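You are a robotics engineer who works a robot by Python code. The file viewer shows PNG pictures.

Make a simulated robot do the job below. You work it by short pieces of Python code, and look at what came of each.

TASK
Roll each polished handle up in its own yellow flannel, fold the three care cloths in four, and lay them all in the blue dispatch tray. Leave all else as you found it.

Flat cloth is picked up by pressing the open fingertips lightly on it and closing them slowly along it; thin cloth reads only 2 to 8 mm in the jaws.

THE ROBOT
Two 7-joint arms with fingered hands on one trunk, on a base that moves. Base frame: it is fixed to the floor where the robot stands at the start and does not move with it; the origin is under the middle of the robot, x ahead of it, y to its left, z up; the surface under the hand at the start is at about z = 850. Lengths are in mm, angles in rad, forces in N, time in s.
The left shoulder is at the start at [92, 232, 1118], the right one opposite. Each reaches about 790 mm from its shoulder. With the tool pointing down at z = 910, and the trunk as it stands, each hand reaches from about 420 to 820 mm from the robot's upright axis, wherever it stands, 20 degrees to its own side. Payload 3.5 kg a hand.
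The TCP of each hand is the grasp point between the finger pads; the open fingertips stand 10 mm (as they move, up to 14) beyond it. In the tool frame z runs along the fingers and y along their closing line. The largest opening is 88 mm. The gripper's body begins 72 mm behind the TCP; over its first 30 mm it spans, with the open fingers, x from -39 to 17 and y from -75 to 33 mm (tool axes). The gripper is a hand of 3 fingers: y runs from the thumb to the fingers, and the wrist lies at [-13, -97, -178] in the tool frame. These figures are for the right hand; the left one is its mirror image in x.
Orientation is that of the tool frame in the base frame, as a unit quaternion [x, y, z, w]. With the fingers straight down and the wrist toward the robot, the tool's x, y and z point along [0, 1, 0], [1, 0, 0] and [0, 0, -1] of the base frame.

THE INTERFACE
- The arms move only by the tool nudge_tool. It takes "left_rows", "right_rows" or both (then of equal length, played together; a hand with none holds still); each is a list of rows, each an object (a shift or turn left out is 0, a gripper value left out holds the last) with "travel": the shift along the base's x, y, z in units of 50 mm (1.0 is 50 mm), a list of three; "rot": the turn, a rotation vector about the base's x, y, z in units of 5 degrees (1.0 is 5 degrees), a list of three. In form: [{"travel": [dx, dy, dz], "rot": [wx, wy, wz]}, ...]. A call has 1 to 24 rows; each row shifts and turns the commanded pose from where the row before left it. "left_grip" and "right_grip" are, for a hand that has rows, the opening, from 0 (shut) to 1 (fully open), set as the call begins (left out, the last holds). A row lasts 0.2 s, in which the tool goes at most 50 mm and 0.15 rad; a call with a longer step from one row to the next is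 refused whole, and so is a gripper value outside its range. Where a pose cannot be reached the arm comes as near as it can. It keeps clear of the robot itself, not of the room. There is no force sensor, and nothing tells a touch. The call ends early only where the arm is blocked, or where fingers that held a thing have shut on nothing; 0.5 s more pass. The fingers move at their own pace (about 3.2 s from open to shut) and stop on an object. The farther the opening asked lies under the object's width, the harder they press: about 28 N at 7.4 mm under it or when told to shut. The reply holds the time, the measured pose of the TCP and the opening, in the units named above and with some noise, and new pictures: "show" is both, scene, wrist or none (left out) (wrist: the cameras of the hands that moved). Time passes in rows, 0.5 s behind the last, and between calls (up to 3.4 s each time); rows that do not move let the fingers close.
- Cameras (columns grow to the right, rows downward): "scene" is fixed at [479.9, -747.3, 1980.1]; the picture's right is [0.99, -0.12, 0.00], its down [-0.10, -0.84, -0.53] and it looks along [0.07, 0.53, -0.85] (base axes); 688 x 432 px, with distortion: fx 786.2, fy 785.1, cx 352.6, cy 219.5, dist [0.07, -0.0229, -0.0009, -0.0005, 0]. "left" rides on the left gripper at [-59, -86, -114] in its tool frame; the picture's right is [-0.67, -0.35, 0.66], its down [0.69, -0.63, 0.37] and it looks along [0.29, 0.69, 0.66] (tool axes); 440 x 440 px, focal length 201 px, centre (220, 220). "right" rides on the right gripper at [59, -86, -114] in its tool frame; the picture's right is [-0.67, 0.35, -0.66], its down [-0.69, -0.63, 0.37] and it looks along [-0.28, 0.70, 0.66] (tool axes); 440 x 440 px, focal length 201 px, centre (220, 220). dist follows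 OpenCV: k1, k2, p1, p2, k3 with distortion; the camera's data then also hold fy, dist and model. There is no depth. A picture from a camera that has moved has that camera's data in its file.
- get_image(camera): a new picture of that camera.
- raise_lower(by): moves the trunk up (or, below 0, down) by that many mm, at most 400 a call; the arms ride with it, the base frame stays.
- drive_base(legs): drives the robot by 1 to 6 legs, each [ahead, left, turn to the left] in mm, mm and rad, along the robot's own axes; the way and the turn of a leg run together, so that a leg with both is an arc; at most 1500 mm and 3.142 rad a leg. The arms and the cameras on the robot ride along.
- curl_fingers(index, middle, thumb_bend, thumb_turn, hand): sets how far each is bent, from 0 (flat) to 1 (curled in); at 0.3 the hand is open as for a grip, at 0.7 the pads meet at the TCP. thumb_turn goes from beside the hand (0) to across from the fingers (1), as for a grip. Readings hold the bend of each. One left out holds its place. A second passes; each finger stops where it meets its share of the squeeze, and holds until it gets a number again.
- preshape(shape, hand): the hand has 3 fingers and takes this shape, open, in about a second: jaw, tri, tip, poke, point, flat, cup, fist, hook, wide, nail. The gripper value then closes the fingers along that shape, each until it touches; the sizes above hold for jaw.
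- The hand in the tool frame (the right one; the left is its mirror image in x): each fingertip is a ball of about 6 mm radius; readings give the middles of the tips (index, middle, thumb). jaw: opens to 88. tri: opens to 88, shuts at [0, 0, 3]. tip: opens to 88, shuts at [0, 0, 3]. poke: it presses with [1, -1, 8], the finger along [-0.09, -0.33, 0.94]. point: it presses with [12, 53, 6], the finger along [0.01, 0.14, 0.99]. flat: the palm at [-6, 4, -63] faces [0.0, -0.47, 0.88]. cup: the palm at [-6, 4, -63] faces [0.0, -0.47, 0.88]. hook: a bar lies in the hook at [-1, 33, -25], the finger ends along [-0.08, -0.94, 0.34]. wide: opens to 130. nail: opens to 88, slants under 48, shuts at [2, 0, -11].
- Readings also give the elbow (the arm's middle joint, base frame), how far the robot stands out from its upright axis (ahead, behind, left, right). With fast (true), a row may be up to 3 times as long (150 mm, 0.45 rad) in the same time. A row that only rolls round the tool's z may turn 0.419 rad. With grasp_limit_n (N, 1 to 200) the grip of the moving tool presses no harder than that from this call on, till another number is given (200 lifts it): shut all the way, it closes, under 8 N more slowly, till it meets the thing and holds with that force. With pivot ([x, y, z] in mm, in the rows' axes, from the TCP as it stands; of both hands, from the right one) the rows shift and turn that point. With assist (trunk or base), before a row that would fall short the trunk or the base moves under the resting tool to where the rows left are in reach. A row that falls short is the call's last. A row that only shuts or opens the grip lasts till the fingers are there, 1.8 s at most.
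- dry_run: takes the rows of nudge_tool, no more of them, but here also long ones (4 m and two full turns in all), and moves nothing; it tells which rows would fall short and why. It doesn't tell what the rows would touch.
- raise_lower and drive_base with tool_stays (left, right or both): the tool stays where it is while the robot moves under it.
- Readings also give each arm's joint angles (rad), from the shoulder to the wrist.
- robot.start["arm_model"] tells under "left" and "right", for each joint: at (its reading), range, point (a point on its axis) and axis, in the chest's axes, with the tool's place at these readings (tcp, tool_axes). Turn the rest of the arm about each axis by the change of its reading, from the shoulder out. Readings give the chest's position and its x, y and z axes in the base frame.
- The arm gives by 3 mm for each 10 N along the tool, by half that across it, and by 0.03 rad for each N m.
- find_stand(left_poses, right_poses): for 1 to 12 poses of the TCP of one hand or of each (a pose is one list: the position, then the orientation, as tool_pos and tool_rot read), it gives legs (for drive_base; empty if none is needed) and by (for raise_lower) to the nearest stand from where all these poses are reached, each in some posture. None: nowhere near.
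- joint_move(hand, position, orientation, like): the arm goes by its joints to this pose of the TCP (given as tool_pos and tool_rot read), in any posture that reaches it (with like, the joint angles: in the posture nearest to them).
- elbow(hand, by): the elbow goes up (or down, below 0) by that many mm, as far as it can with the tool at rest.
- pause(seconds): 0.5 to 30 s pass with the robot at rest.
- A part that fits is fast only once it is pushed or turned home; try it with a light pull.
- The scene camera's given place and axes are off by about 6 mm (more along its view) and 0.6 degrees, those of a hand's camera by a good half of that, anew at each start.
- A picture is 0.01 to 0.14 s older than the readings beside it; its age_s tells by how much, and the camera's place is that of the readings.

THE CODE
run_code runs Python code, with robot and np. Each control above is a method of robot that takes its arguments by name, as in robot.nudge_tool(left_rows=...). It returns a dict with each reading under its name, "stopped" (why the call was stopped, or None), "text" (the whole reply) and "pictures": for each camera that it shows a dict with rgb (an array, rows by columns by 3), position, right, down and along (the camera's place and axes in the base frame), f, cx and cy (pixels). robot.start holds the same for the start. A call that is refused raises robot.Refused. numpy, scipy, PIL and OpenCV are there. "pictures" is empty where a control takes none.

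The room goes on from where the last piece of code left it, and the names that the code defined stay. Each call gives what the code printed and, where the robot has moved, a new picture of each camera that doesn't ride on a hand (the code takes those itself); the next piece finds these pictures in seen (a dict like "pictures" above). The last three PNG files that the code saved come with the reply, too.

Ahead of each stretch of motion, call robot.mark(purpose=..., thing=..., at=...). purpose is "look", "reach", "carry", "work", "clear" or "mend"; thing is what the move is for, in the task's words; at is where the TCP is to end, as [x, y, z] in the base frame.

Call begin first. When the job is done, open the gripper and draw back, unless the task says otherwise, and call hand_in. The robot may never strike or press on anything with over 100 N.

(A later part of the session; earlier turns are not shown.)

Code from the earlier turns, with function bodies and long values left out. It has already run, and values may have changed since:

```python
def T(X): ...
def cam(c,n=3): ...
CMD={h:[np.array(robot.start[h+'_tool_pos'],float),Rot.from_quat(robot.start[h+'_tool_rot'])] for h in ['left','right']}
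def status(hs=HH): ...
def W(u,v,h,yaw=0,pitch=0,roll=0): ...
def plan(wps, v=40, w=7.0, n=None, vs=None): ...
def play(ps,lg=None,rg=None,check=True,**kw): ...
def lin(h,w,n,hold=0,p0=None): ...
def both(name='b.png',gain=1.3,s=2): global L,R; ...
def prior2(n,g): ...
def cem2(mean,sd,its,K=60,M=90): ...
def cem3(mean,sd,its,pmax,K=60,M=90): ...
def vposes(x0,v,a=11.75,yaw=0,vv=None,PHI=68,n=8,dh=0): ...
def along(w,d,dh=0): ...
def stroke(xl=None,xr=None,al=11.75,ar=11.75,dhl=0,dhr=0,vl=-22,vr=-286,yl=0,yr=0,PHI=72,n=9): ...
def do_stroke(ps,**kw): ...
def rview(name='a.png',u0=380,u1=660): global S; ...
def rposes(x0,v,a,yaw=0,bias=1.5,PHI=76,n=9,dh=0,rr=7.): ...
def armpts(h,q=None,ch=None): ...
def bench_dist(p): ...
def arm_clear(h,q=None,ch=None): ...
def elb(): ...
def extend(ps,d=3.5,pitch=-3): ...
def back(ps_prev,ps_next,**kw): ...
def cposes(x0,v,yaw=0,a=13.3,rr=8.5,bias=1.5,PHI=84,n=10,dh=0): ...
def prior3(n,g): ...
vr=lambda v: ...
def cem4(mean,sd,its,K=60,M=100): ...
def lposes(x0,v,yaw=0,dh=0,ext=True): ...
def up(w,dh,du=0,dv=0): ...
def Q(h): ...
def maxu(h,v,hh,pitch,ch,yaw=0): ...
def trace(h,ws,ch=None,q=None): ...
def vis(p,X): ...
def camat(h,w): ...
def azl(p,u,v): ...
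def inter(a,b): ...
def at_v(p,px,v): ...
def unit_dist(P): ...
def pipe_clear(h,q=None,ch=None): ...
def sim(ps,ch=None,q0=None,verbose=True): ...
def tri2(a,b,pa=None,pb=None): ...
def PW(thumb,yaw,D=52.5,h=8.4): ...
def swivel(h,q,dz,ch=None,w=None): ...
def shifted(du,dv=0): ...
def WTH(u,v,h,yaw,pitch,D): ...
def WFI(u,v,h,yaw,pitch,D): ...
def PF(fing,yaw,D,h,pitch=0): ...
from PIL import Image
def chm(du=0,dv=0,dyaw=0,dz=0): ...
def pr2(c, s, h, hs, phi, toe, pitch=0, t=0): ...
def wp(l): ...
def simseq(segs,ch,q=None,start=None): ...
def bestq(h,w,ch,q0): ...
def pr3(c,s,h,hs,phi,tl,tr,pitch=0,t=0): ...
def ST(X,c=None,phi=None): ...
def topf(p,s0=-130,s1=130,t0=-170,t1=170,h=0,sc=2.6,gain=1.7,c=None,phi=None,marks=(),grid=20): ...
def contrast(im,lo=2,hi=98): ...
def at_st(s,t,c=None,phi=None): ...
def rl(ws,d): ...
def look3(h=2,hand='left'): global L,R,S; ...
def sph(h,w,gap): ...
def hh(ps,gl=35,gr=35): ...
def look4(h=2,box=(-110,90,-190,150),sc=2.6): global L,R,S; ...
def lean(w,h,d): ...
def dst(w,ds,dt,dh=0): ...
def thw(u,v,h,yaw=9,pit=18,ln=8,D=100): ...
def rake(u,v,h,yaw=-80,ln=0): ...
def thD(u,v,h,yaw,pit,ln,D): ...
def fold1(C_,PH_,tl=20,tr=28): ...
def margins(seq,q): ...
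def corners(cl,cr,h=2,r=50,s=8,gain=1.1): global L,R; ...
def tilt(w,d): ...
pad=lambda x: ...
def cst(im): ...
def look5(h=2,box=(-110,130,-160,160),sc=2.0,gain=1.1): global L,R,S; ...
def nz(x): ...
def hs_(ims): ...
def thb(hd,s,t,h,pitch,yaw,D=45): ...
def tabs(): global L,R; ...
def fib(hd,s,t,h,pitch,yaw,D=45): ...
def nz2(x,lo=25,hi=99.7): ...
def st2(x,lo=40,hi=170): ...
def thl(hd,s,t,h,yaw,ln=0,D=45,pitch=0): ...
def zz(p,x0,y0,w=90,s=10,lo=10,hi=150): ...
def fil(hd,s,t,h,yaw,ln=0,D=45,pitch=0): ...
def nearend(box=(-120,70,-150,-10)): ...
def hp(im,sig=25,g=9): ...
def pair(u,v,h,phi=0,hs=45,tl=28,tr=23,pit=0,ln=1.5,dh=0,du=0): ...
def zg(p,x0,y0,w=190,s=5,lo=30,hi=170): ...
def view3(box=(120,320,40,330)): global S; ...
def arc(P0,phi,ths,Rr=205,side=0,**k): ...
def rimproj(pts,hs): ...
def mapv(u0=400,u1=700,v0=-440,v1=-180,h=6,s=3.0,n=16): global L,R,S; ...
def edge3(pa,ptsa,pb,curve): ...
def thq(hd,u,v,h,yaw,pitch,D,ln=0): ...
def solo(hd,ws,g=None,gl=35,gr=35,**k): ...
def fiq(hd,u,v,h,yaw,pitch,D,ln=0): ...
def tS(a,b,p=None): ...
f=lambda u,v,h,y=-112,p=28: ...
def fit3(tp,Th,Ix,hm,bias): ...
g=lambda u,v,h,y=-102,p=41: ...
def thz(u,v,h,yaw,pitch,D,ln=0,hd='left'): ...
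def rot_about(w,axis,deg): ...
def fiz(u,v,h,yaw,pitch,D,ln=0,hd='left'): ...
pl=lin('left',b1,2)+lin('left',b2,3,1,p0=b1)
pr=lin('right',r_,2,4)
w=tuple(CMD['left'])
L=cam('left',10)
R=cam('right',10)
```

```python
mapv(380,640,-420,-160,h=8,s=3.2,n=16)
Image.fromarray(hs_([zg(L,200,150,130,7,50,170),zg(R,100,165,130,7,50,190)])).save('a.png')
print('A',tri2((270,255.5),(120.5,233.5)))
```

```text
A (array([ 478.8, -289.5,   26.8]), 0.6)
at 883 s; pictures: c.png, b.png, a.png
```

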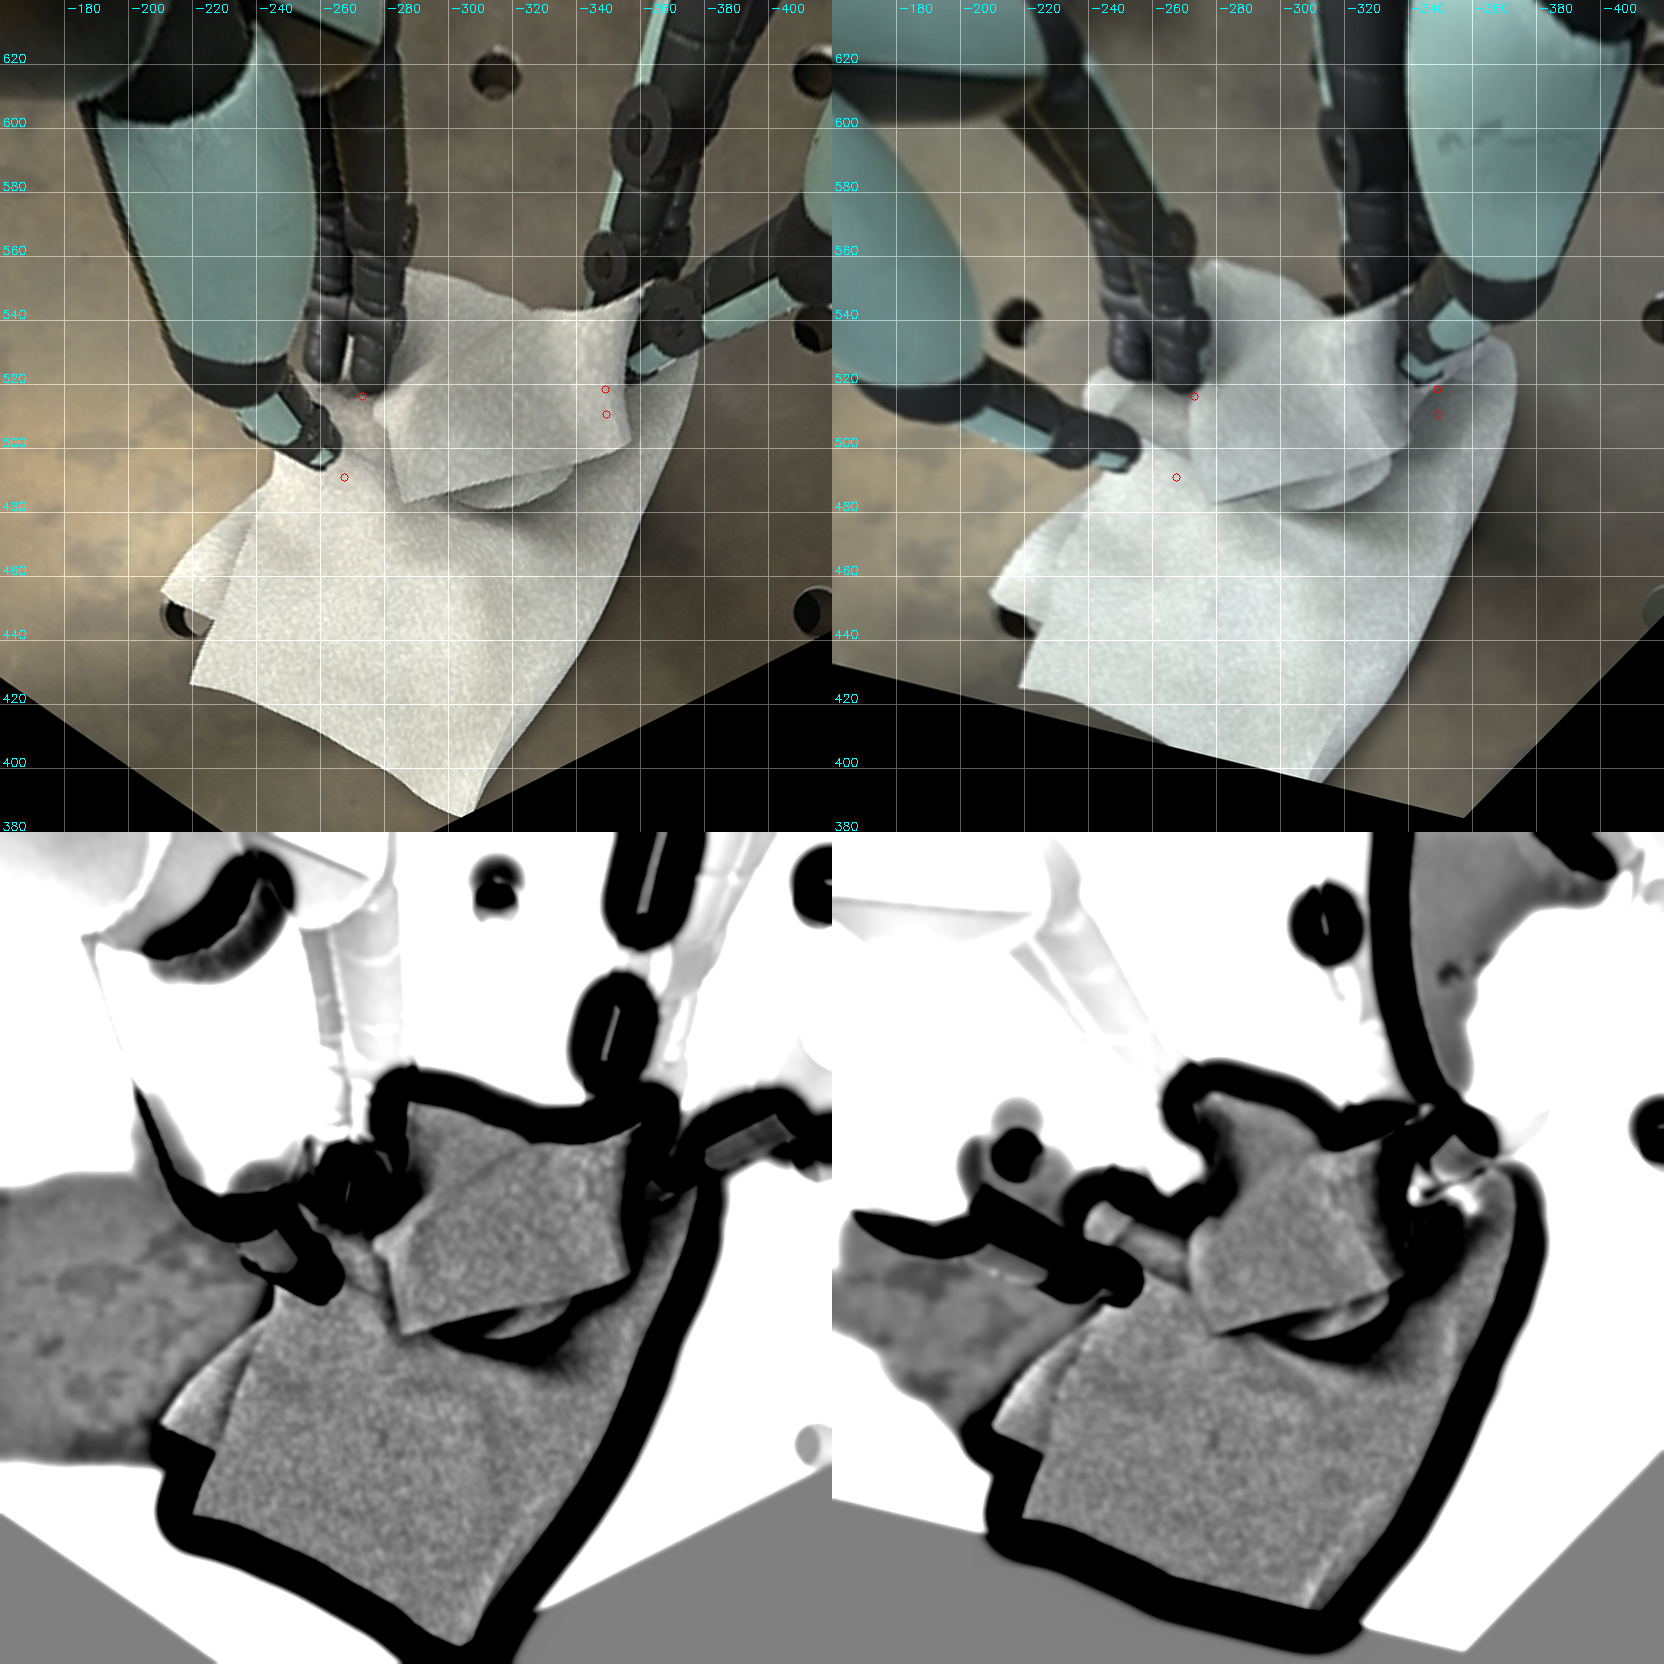

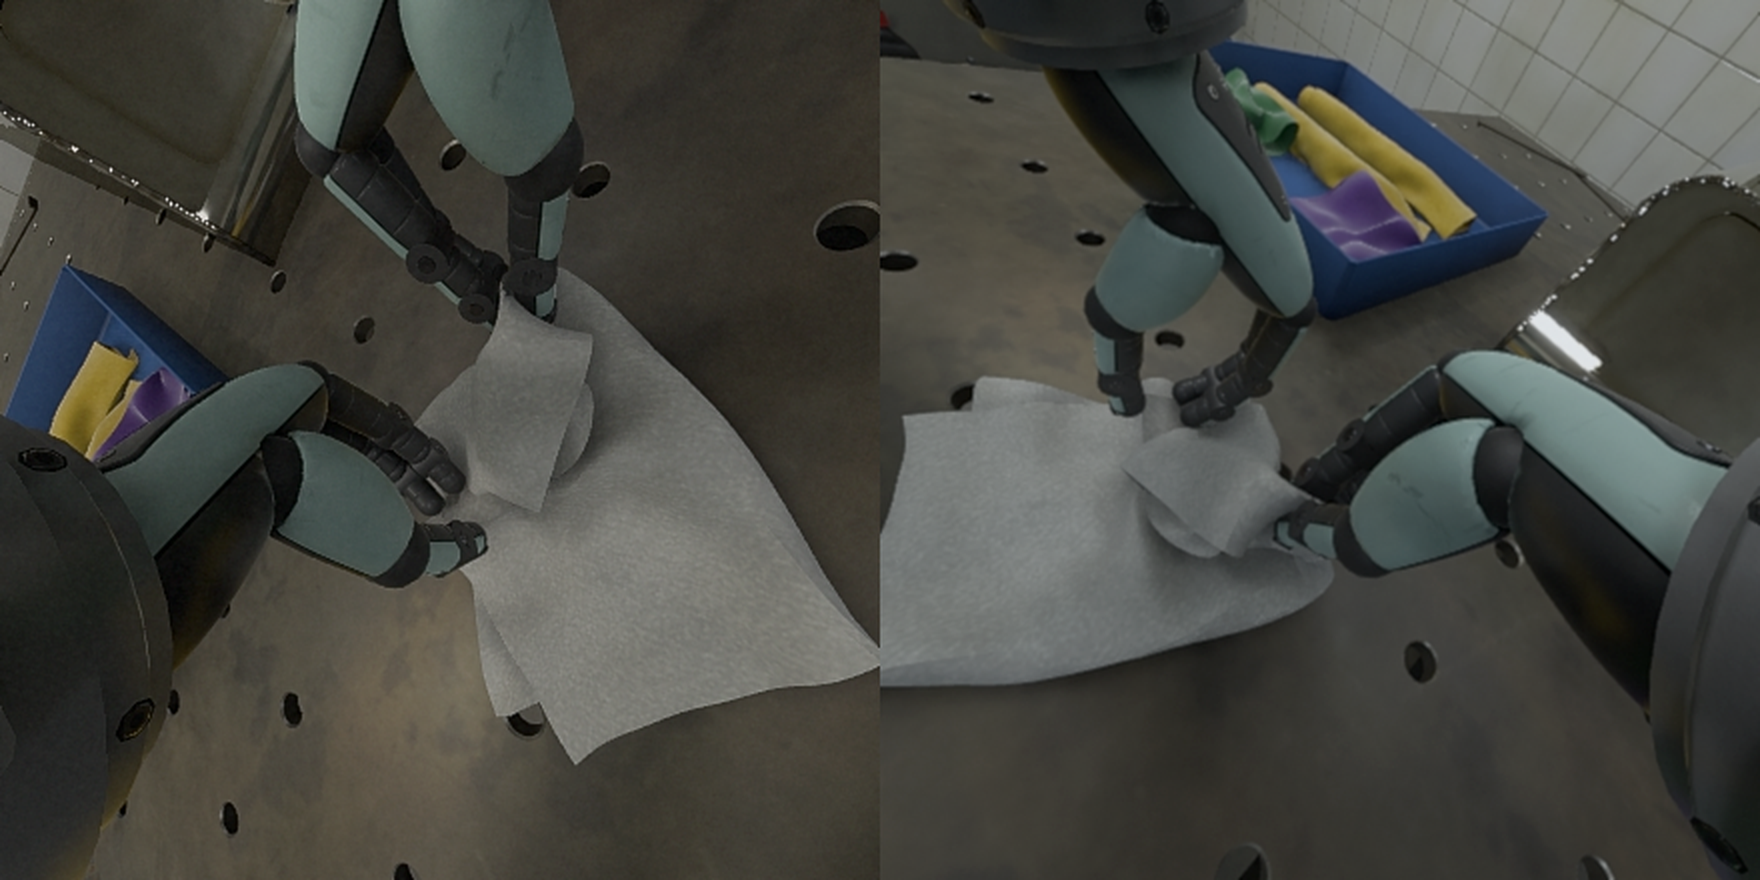

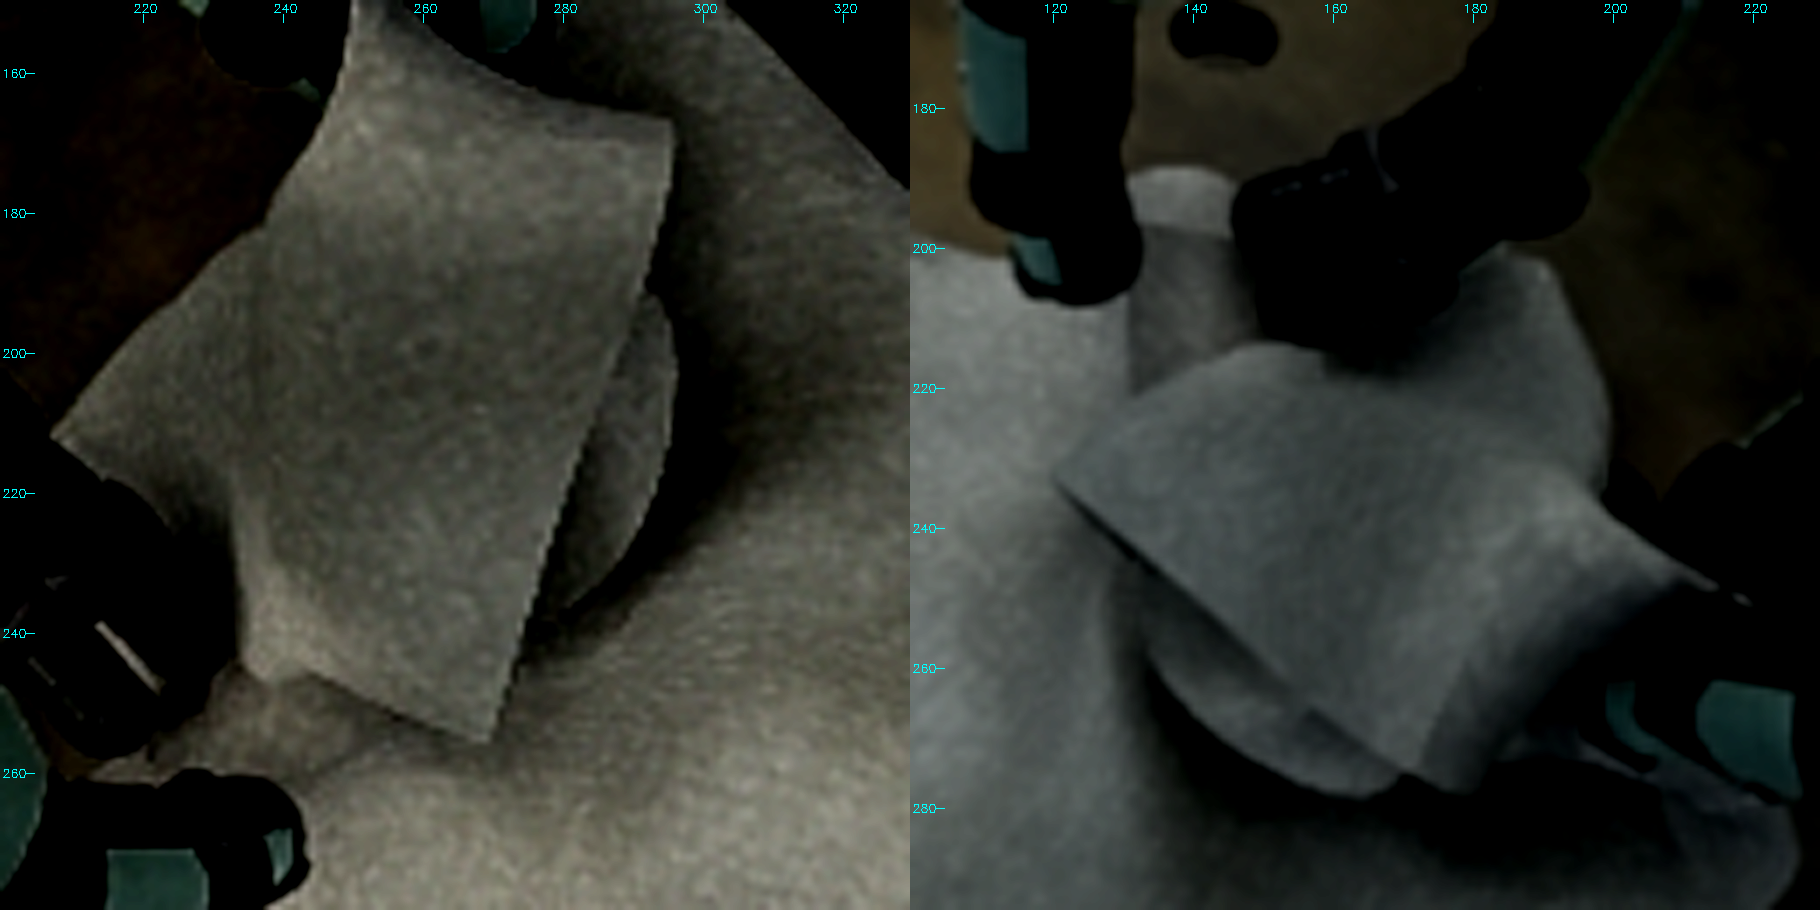

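```python
w=tuple(CMD['left']);wr=tuple(CMD['right'])
l1=W(484,-258,46,-24,-6);l2=W(459,-249,22,-28,0);l3=W(458,-249,8.3,-28,0)
robot.mark(purpose='mend',thing='white care cloth',at=l3[0].round().tolist())
ps=solo('left',[up(w,12,-3,2),l1,l2,l3],gl=10,gr=0,vs=[8,14,14,7],w=6)
l4=W(430,-270,8.3,-24,0)
r4=up(rot_about(wr,[1,0,0],-12),-6,38,-6);print(T(r4[0]))
p2=plan({'left':[l4],'right':[r4]},v=8)
print(hh({'left':lin('left',l4,6,p0=l3),'right':lin('right',r4,6)},0,0));sim({'left':ps['left']+lin('left',l4,6,p0=l3),'right':lin('right',r4,6)})
```

```text
hh (np.float64(16.3), 0, 0, 0)
left 10 err 0 margin 0.52 bench 125 pipe 565 dq 0.15 q [ 0.89  0.34 -0.98  1.84  0.9  -1.71  1.38] elbow [303.  78. 125.]
[ 558.  -354.    38.5]
(np.float64(65.2), 0, 5, 7)
left 16 err 0 margin 0.52 bench 114 pipe 565 dq 0.15 q [ 0.87  0.26 -1.03  1.87  0.87 -1.87  1.56] elbow [296.  54. 114.]
right 6 err 0 margin 0.77 bench 215 pipe 159 dq 0.05 q [ 1.46  1.01 -1.58  1.6   1.72 -0.81  0.8 ] elbow [ 331. -612.  331.]
at 883 s; pictures: none, as the robot has not moved
```

```python
play({'left':ps['left']+[l3]})
status(['left'])
robot.mark(purpose='mend',thing='white care cloth',at=l4[0].round().tolist())
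play({'left':lin('left',l4,6,1),'right':lin('right',r4,6,1)})
status()
mapv(370,650,-430,-170,h=6,s=3.0,n=10)
```

```text
left uvh [ 458.  -249.1   10.2] err [ 0.  -0.1  1.9] rot err [ 0.2 -0.1 -0.1] gap 15.8 bend [0.64, 0.64, 0.62, 1.0] 
     tips [[467.3, -260.0, 7.1], [473.7, -246.8, 7.0], [446.8, -242.9, 8.7]] q [0.885, 0.337, -0.97, 1.859, 0.908, -1.742, 1.377]
left uvh [ 430.2 -269.2   10.6] err [0.2 0.8 2.3] rot err [ 0.2 -0.1 -0.2] gap 14.2 bend [0.64, 0.63, 0.64, 1.0] 
     tips [[440.3, -279.5, 7.5], [446.3, -266.5, 7.6], [419.0, -263.8, 7.1]] q [0.852, 0.244, -1.0, 1.885, 0.869, -1.897, 1.539]
right uvh [ 555.9 -353.6   40.3] err [-2.1  0.4  1.8] rot err [ 0.6  0.  -0.3] gap 0.0 bend [0.71, 0.72, 0.69, 1.0] 
     tips [[554.2, -347.6, 38.9], [557.7, -362.8, 35.9], [548.1, -355.3, 39.0]] q [1.513, 1.025, -1.651, 1.63, 1.726, -0.761, 0.819]
at 887 s; pictures: scene, c.png, a.png, b.png
```

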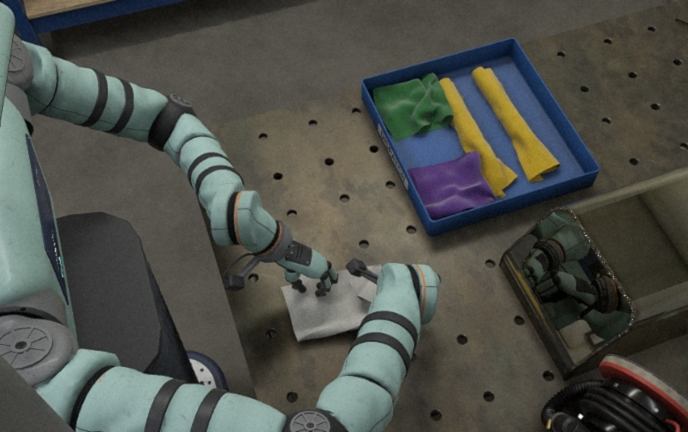

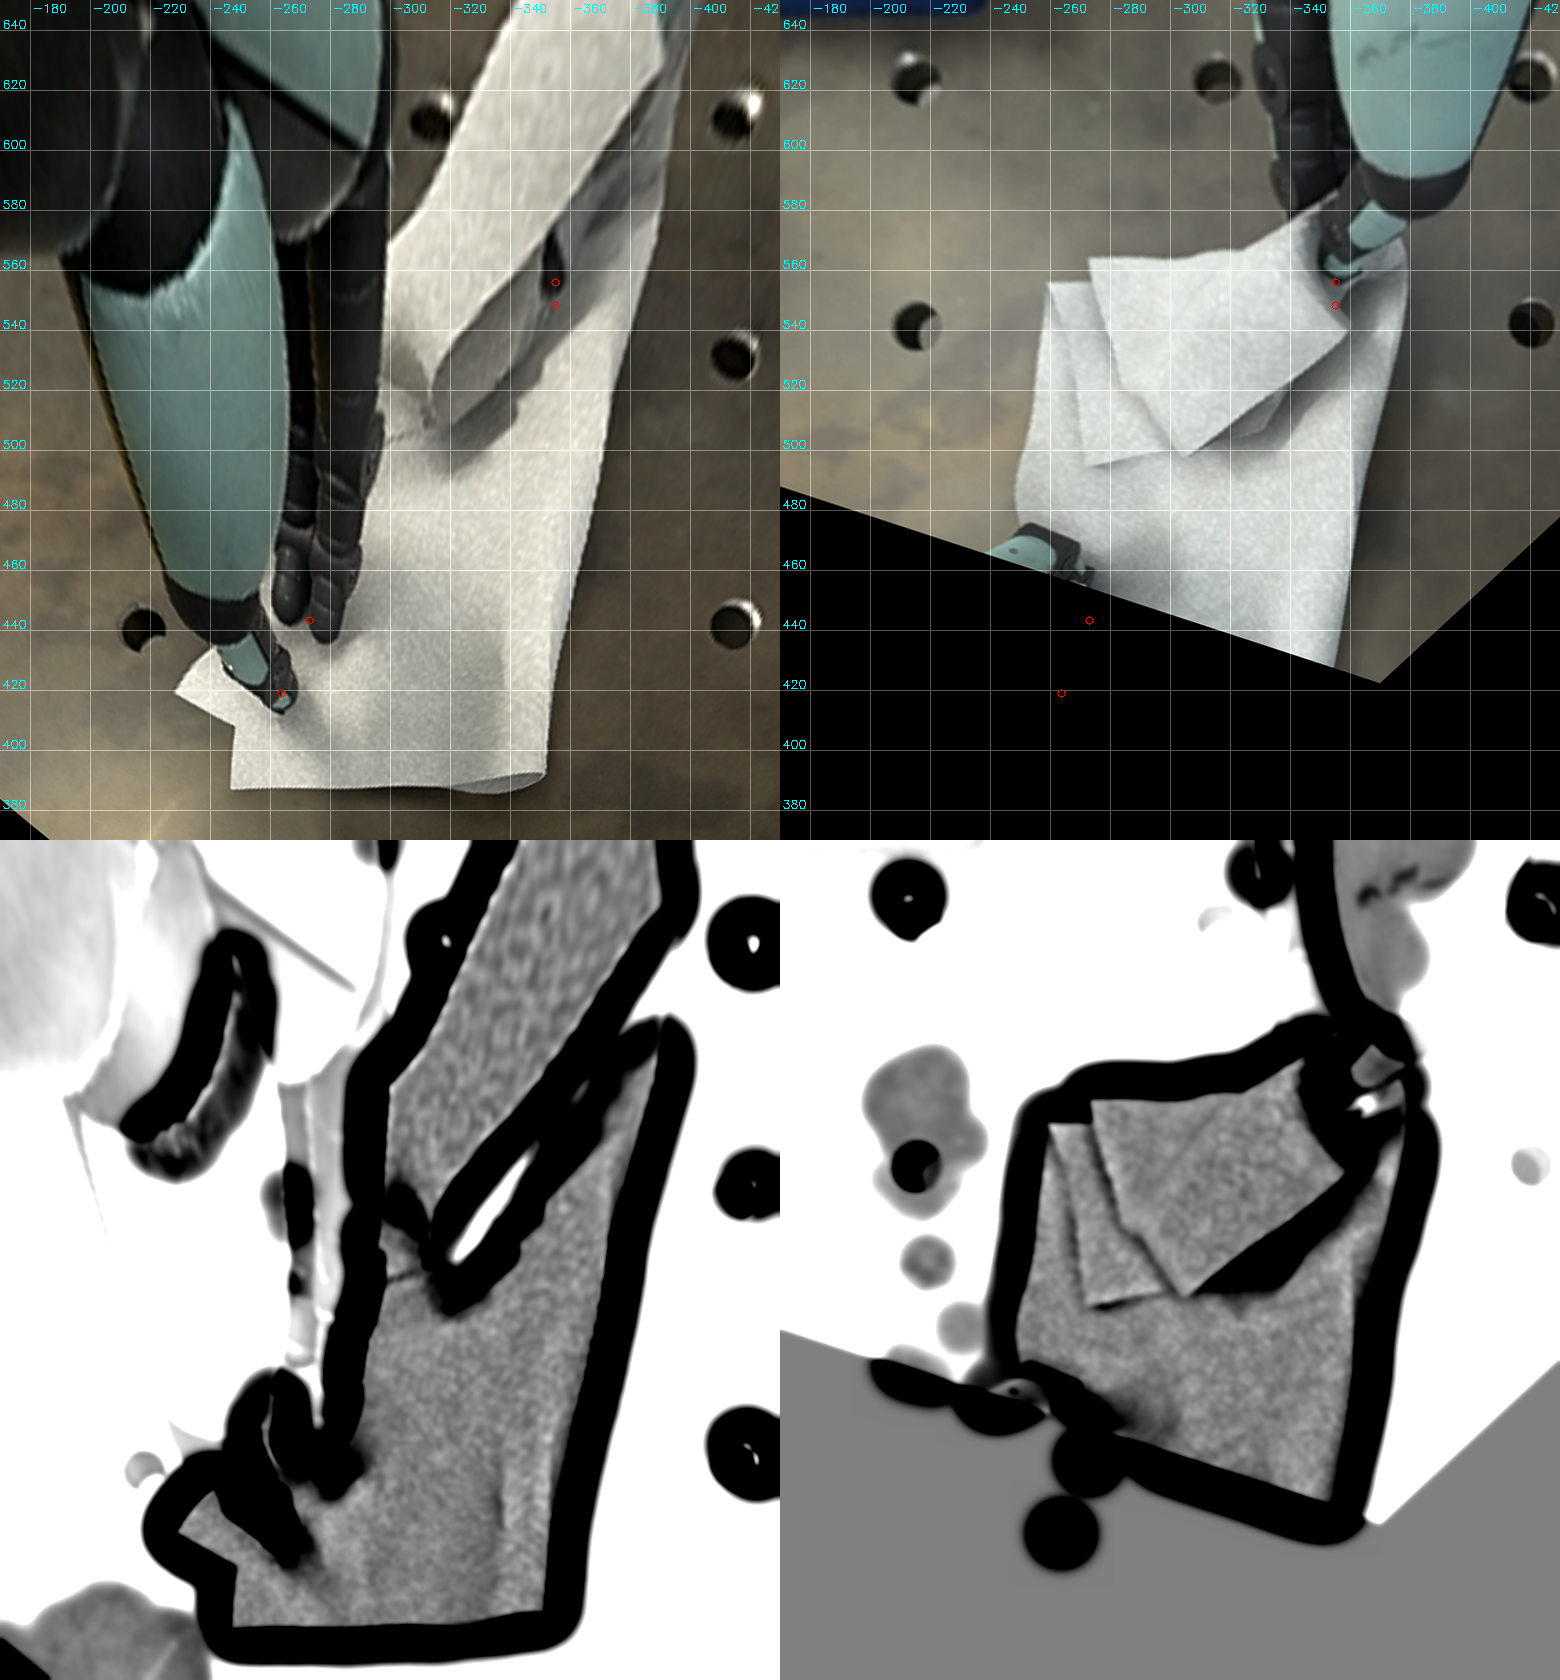

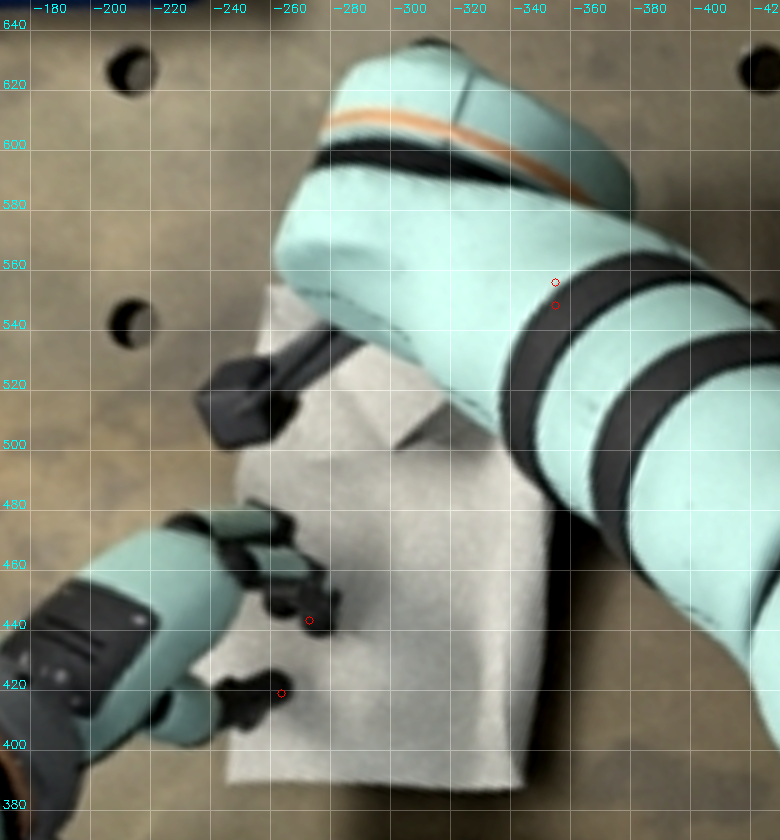

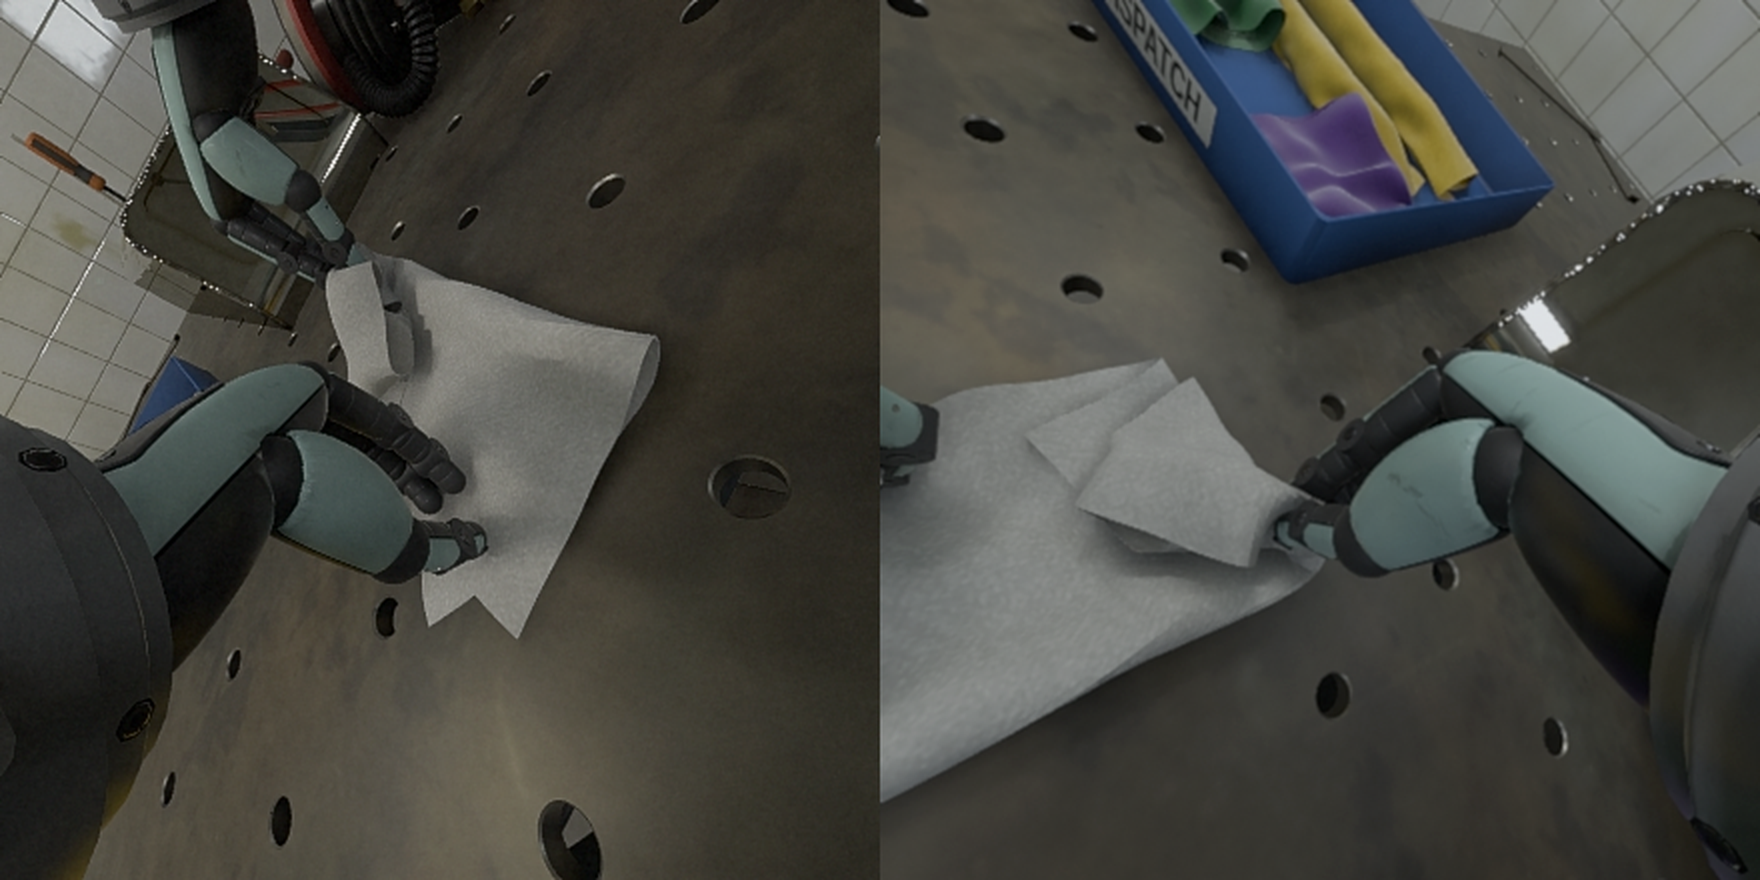

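```python
wr=tuple(CMD['right'])
r5=up(wr,10,36,-8)
robot.mark(purpose='mend',thing='white care cloth',at=r5[0].round().tolist())
ps=solo('right',[r5],gl=14,gr=0,v=9);play(ps)
status(['right'])
mapv(390,670,-430,-170,h=6,s=3.0,n=8)
```

```text
hh (np.float64(95.2), 0, 5, 8)
right 6 err 0 margin 0.93 bench 226 pipe 193 dq 0.05 q [ 1.46  0.95 -1.54  1.41  1.88 -0.87  0.63] elbow [ 340. -597.  327.]
right uvh [ 590.9 -362.    49.4] err [-3.1 -0.   0.9] rot err [ 0.5  0.1 -0.3] gap 0.0 bend [0.71, 0.72, 0.69, 1.0] 
     tips [[589.2, -356.0, 48.0], [592.7, -371.2, 45.0], [583.1, -363.7, 48.1]] q [1.501, 0.972, -1.593, 1.456, 1.887, -0.826, 0.644]
at 890 s; pictures: scene, c.png, a.png, b.png
```

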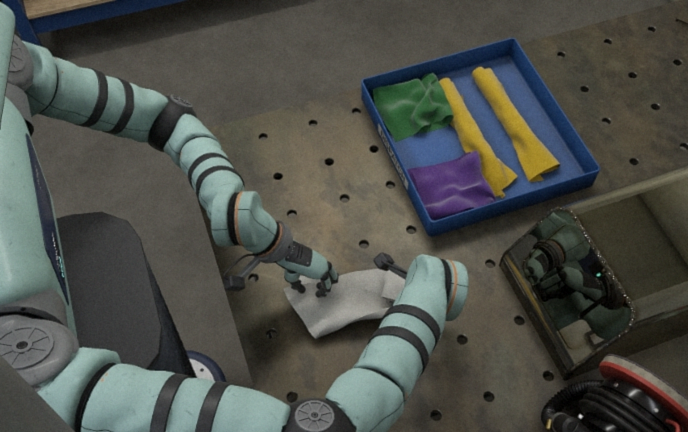

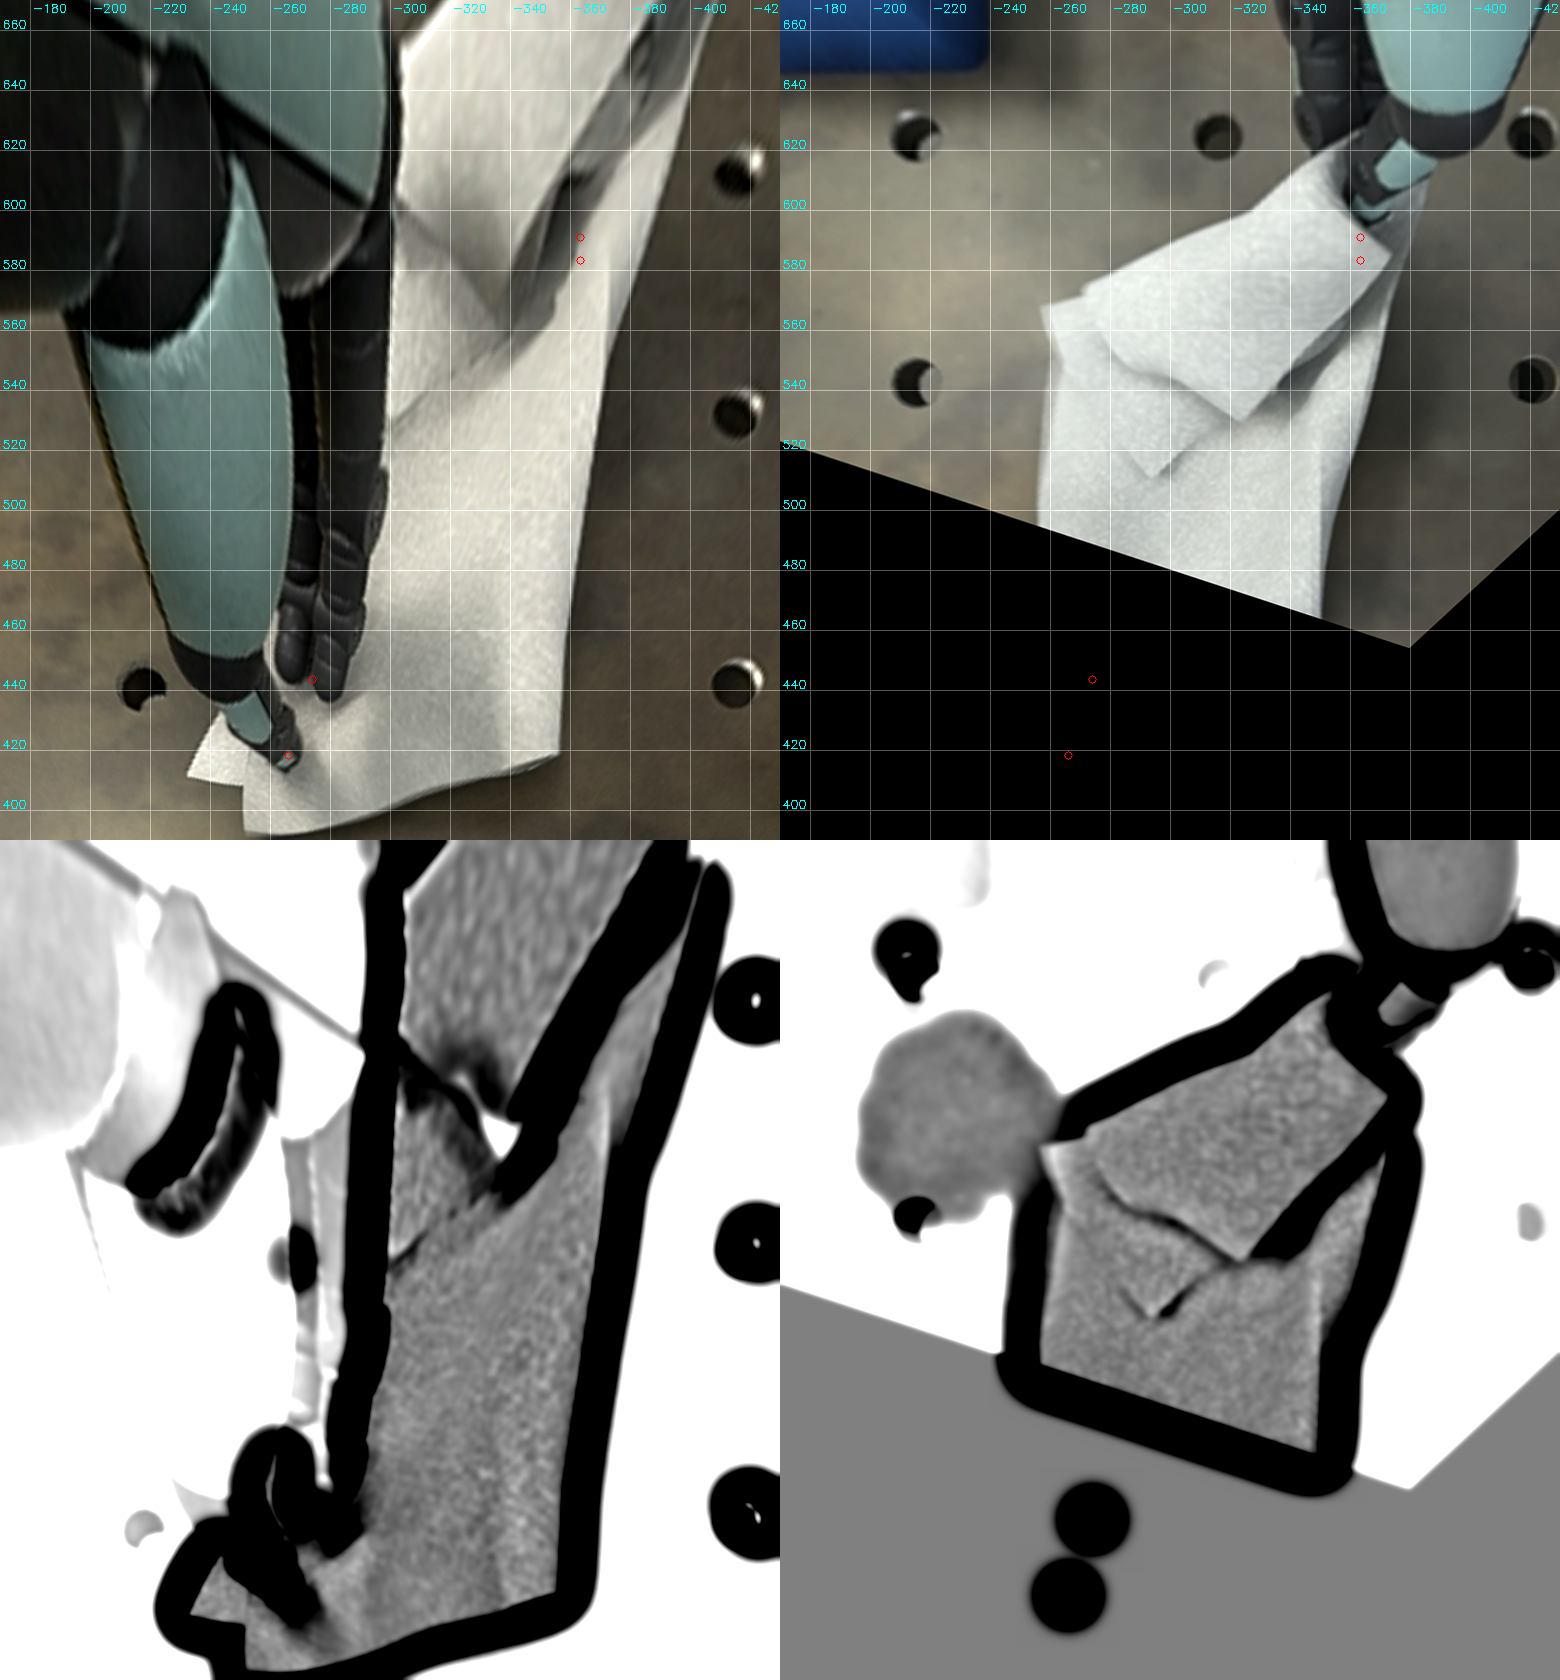

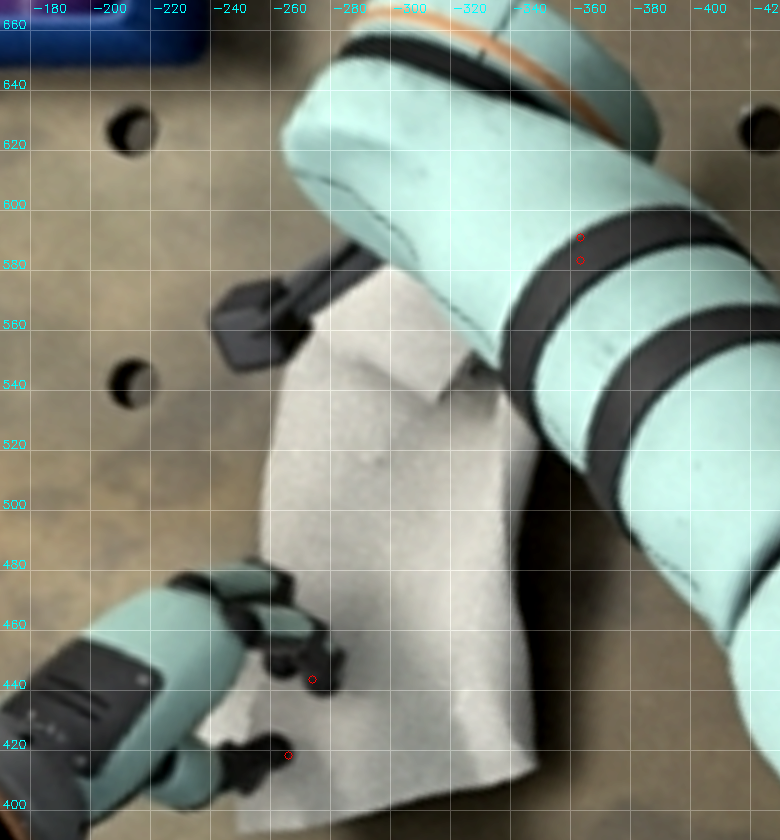

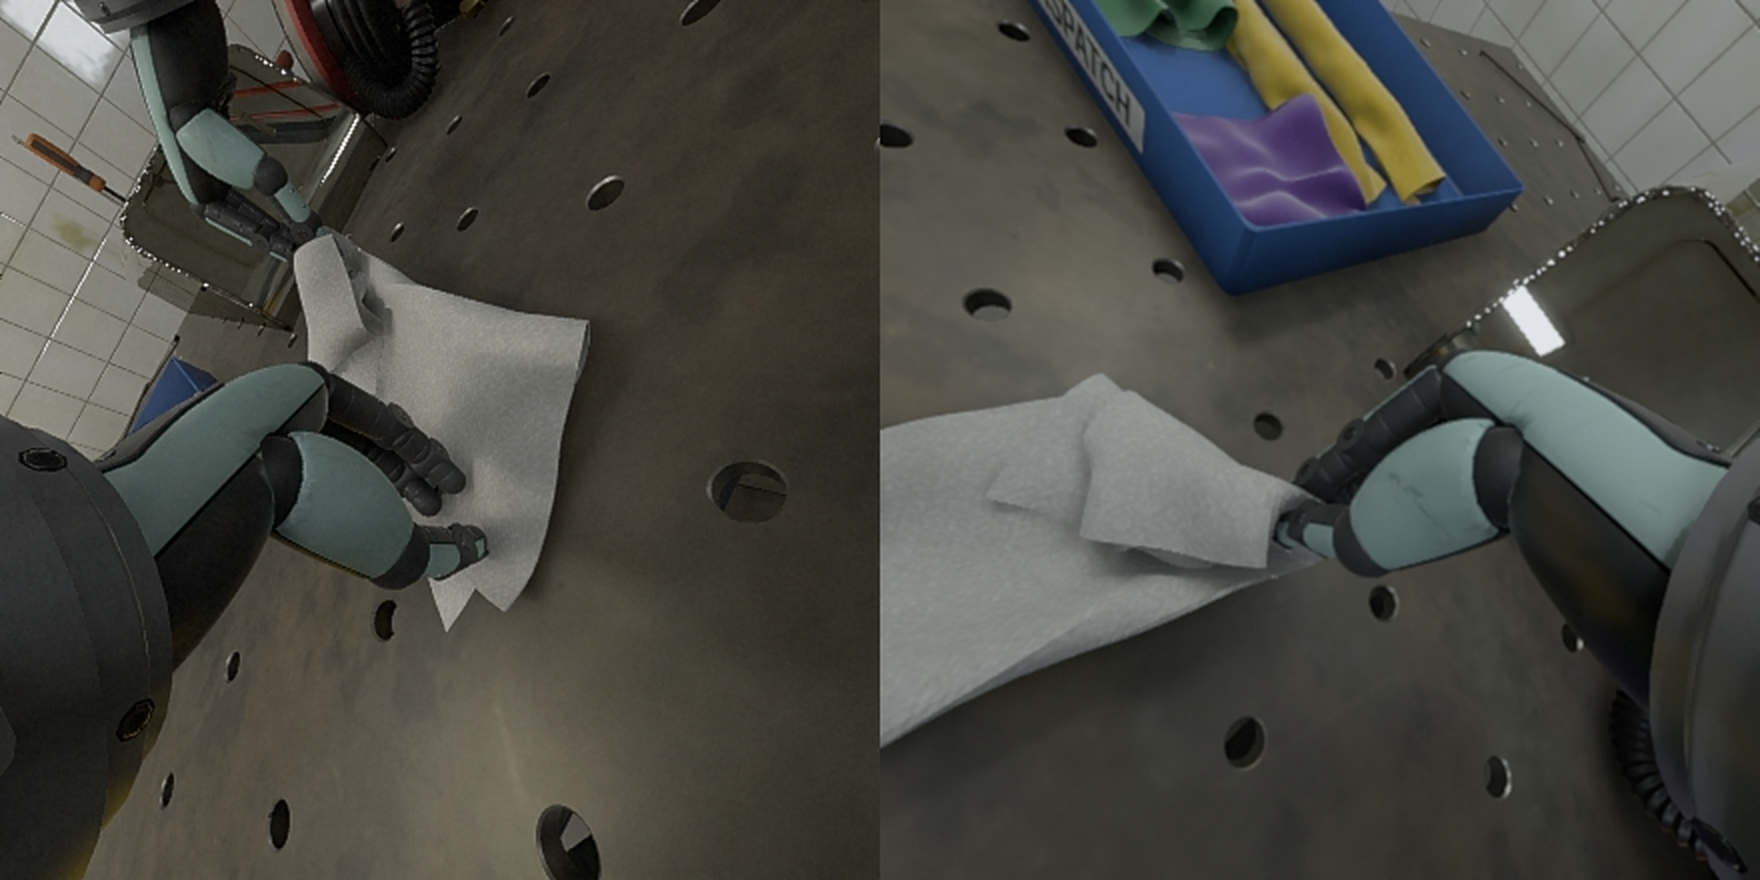

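```python
wr=tuple(CMD['right'])
r6=up(wr,55,-15,-38)
robot.mark(purpose='clear',thing='white care cloth',at=r6[0].round().tolist())
ps=solo('right',[up(wr,1,-4,0),up(wr,16,-6,-16),r6],gl=14,gr=40,vs=[1.6,8,16]);play(ps,rg=40)
status(['right'])
mapv(390,670,-430,-170,h=6,s=3.0,n=8)
```

```text
hh (np.float64(112.7), 2, 5, 8)
right 10 err 0 margin 0.90 bench 235 pipe 168 dq 0.04 q [ 1.49  1.12 -1.46  1.54  1.97 -0.99  0.62] elbow [ 313. -632.  353.]
right uvh [ 576.4 -400.6  105.2] err [-2.6 -0.6  1.7] rot err [ 0.6 -0.2 -0.3] gap 40.7 bend [0.52, 0.52, 0.5, 1.0] 
     tips [[597.6, -385.0, 98.5], [601.7, -397.6, 95.6], [551.9, -411.0, 108.1]] q [1.553, 1.143, -1.548, 1.578, 1.986, -0.927, 0.62]
at 893 s; pictures: scene, c.png, a.png, b.png
```

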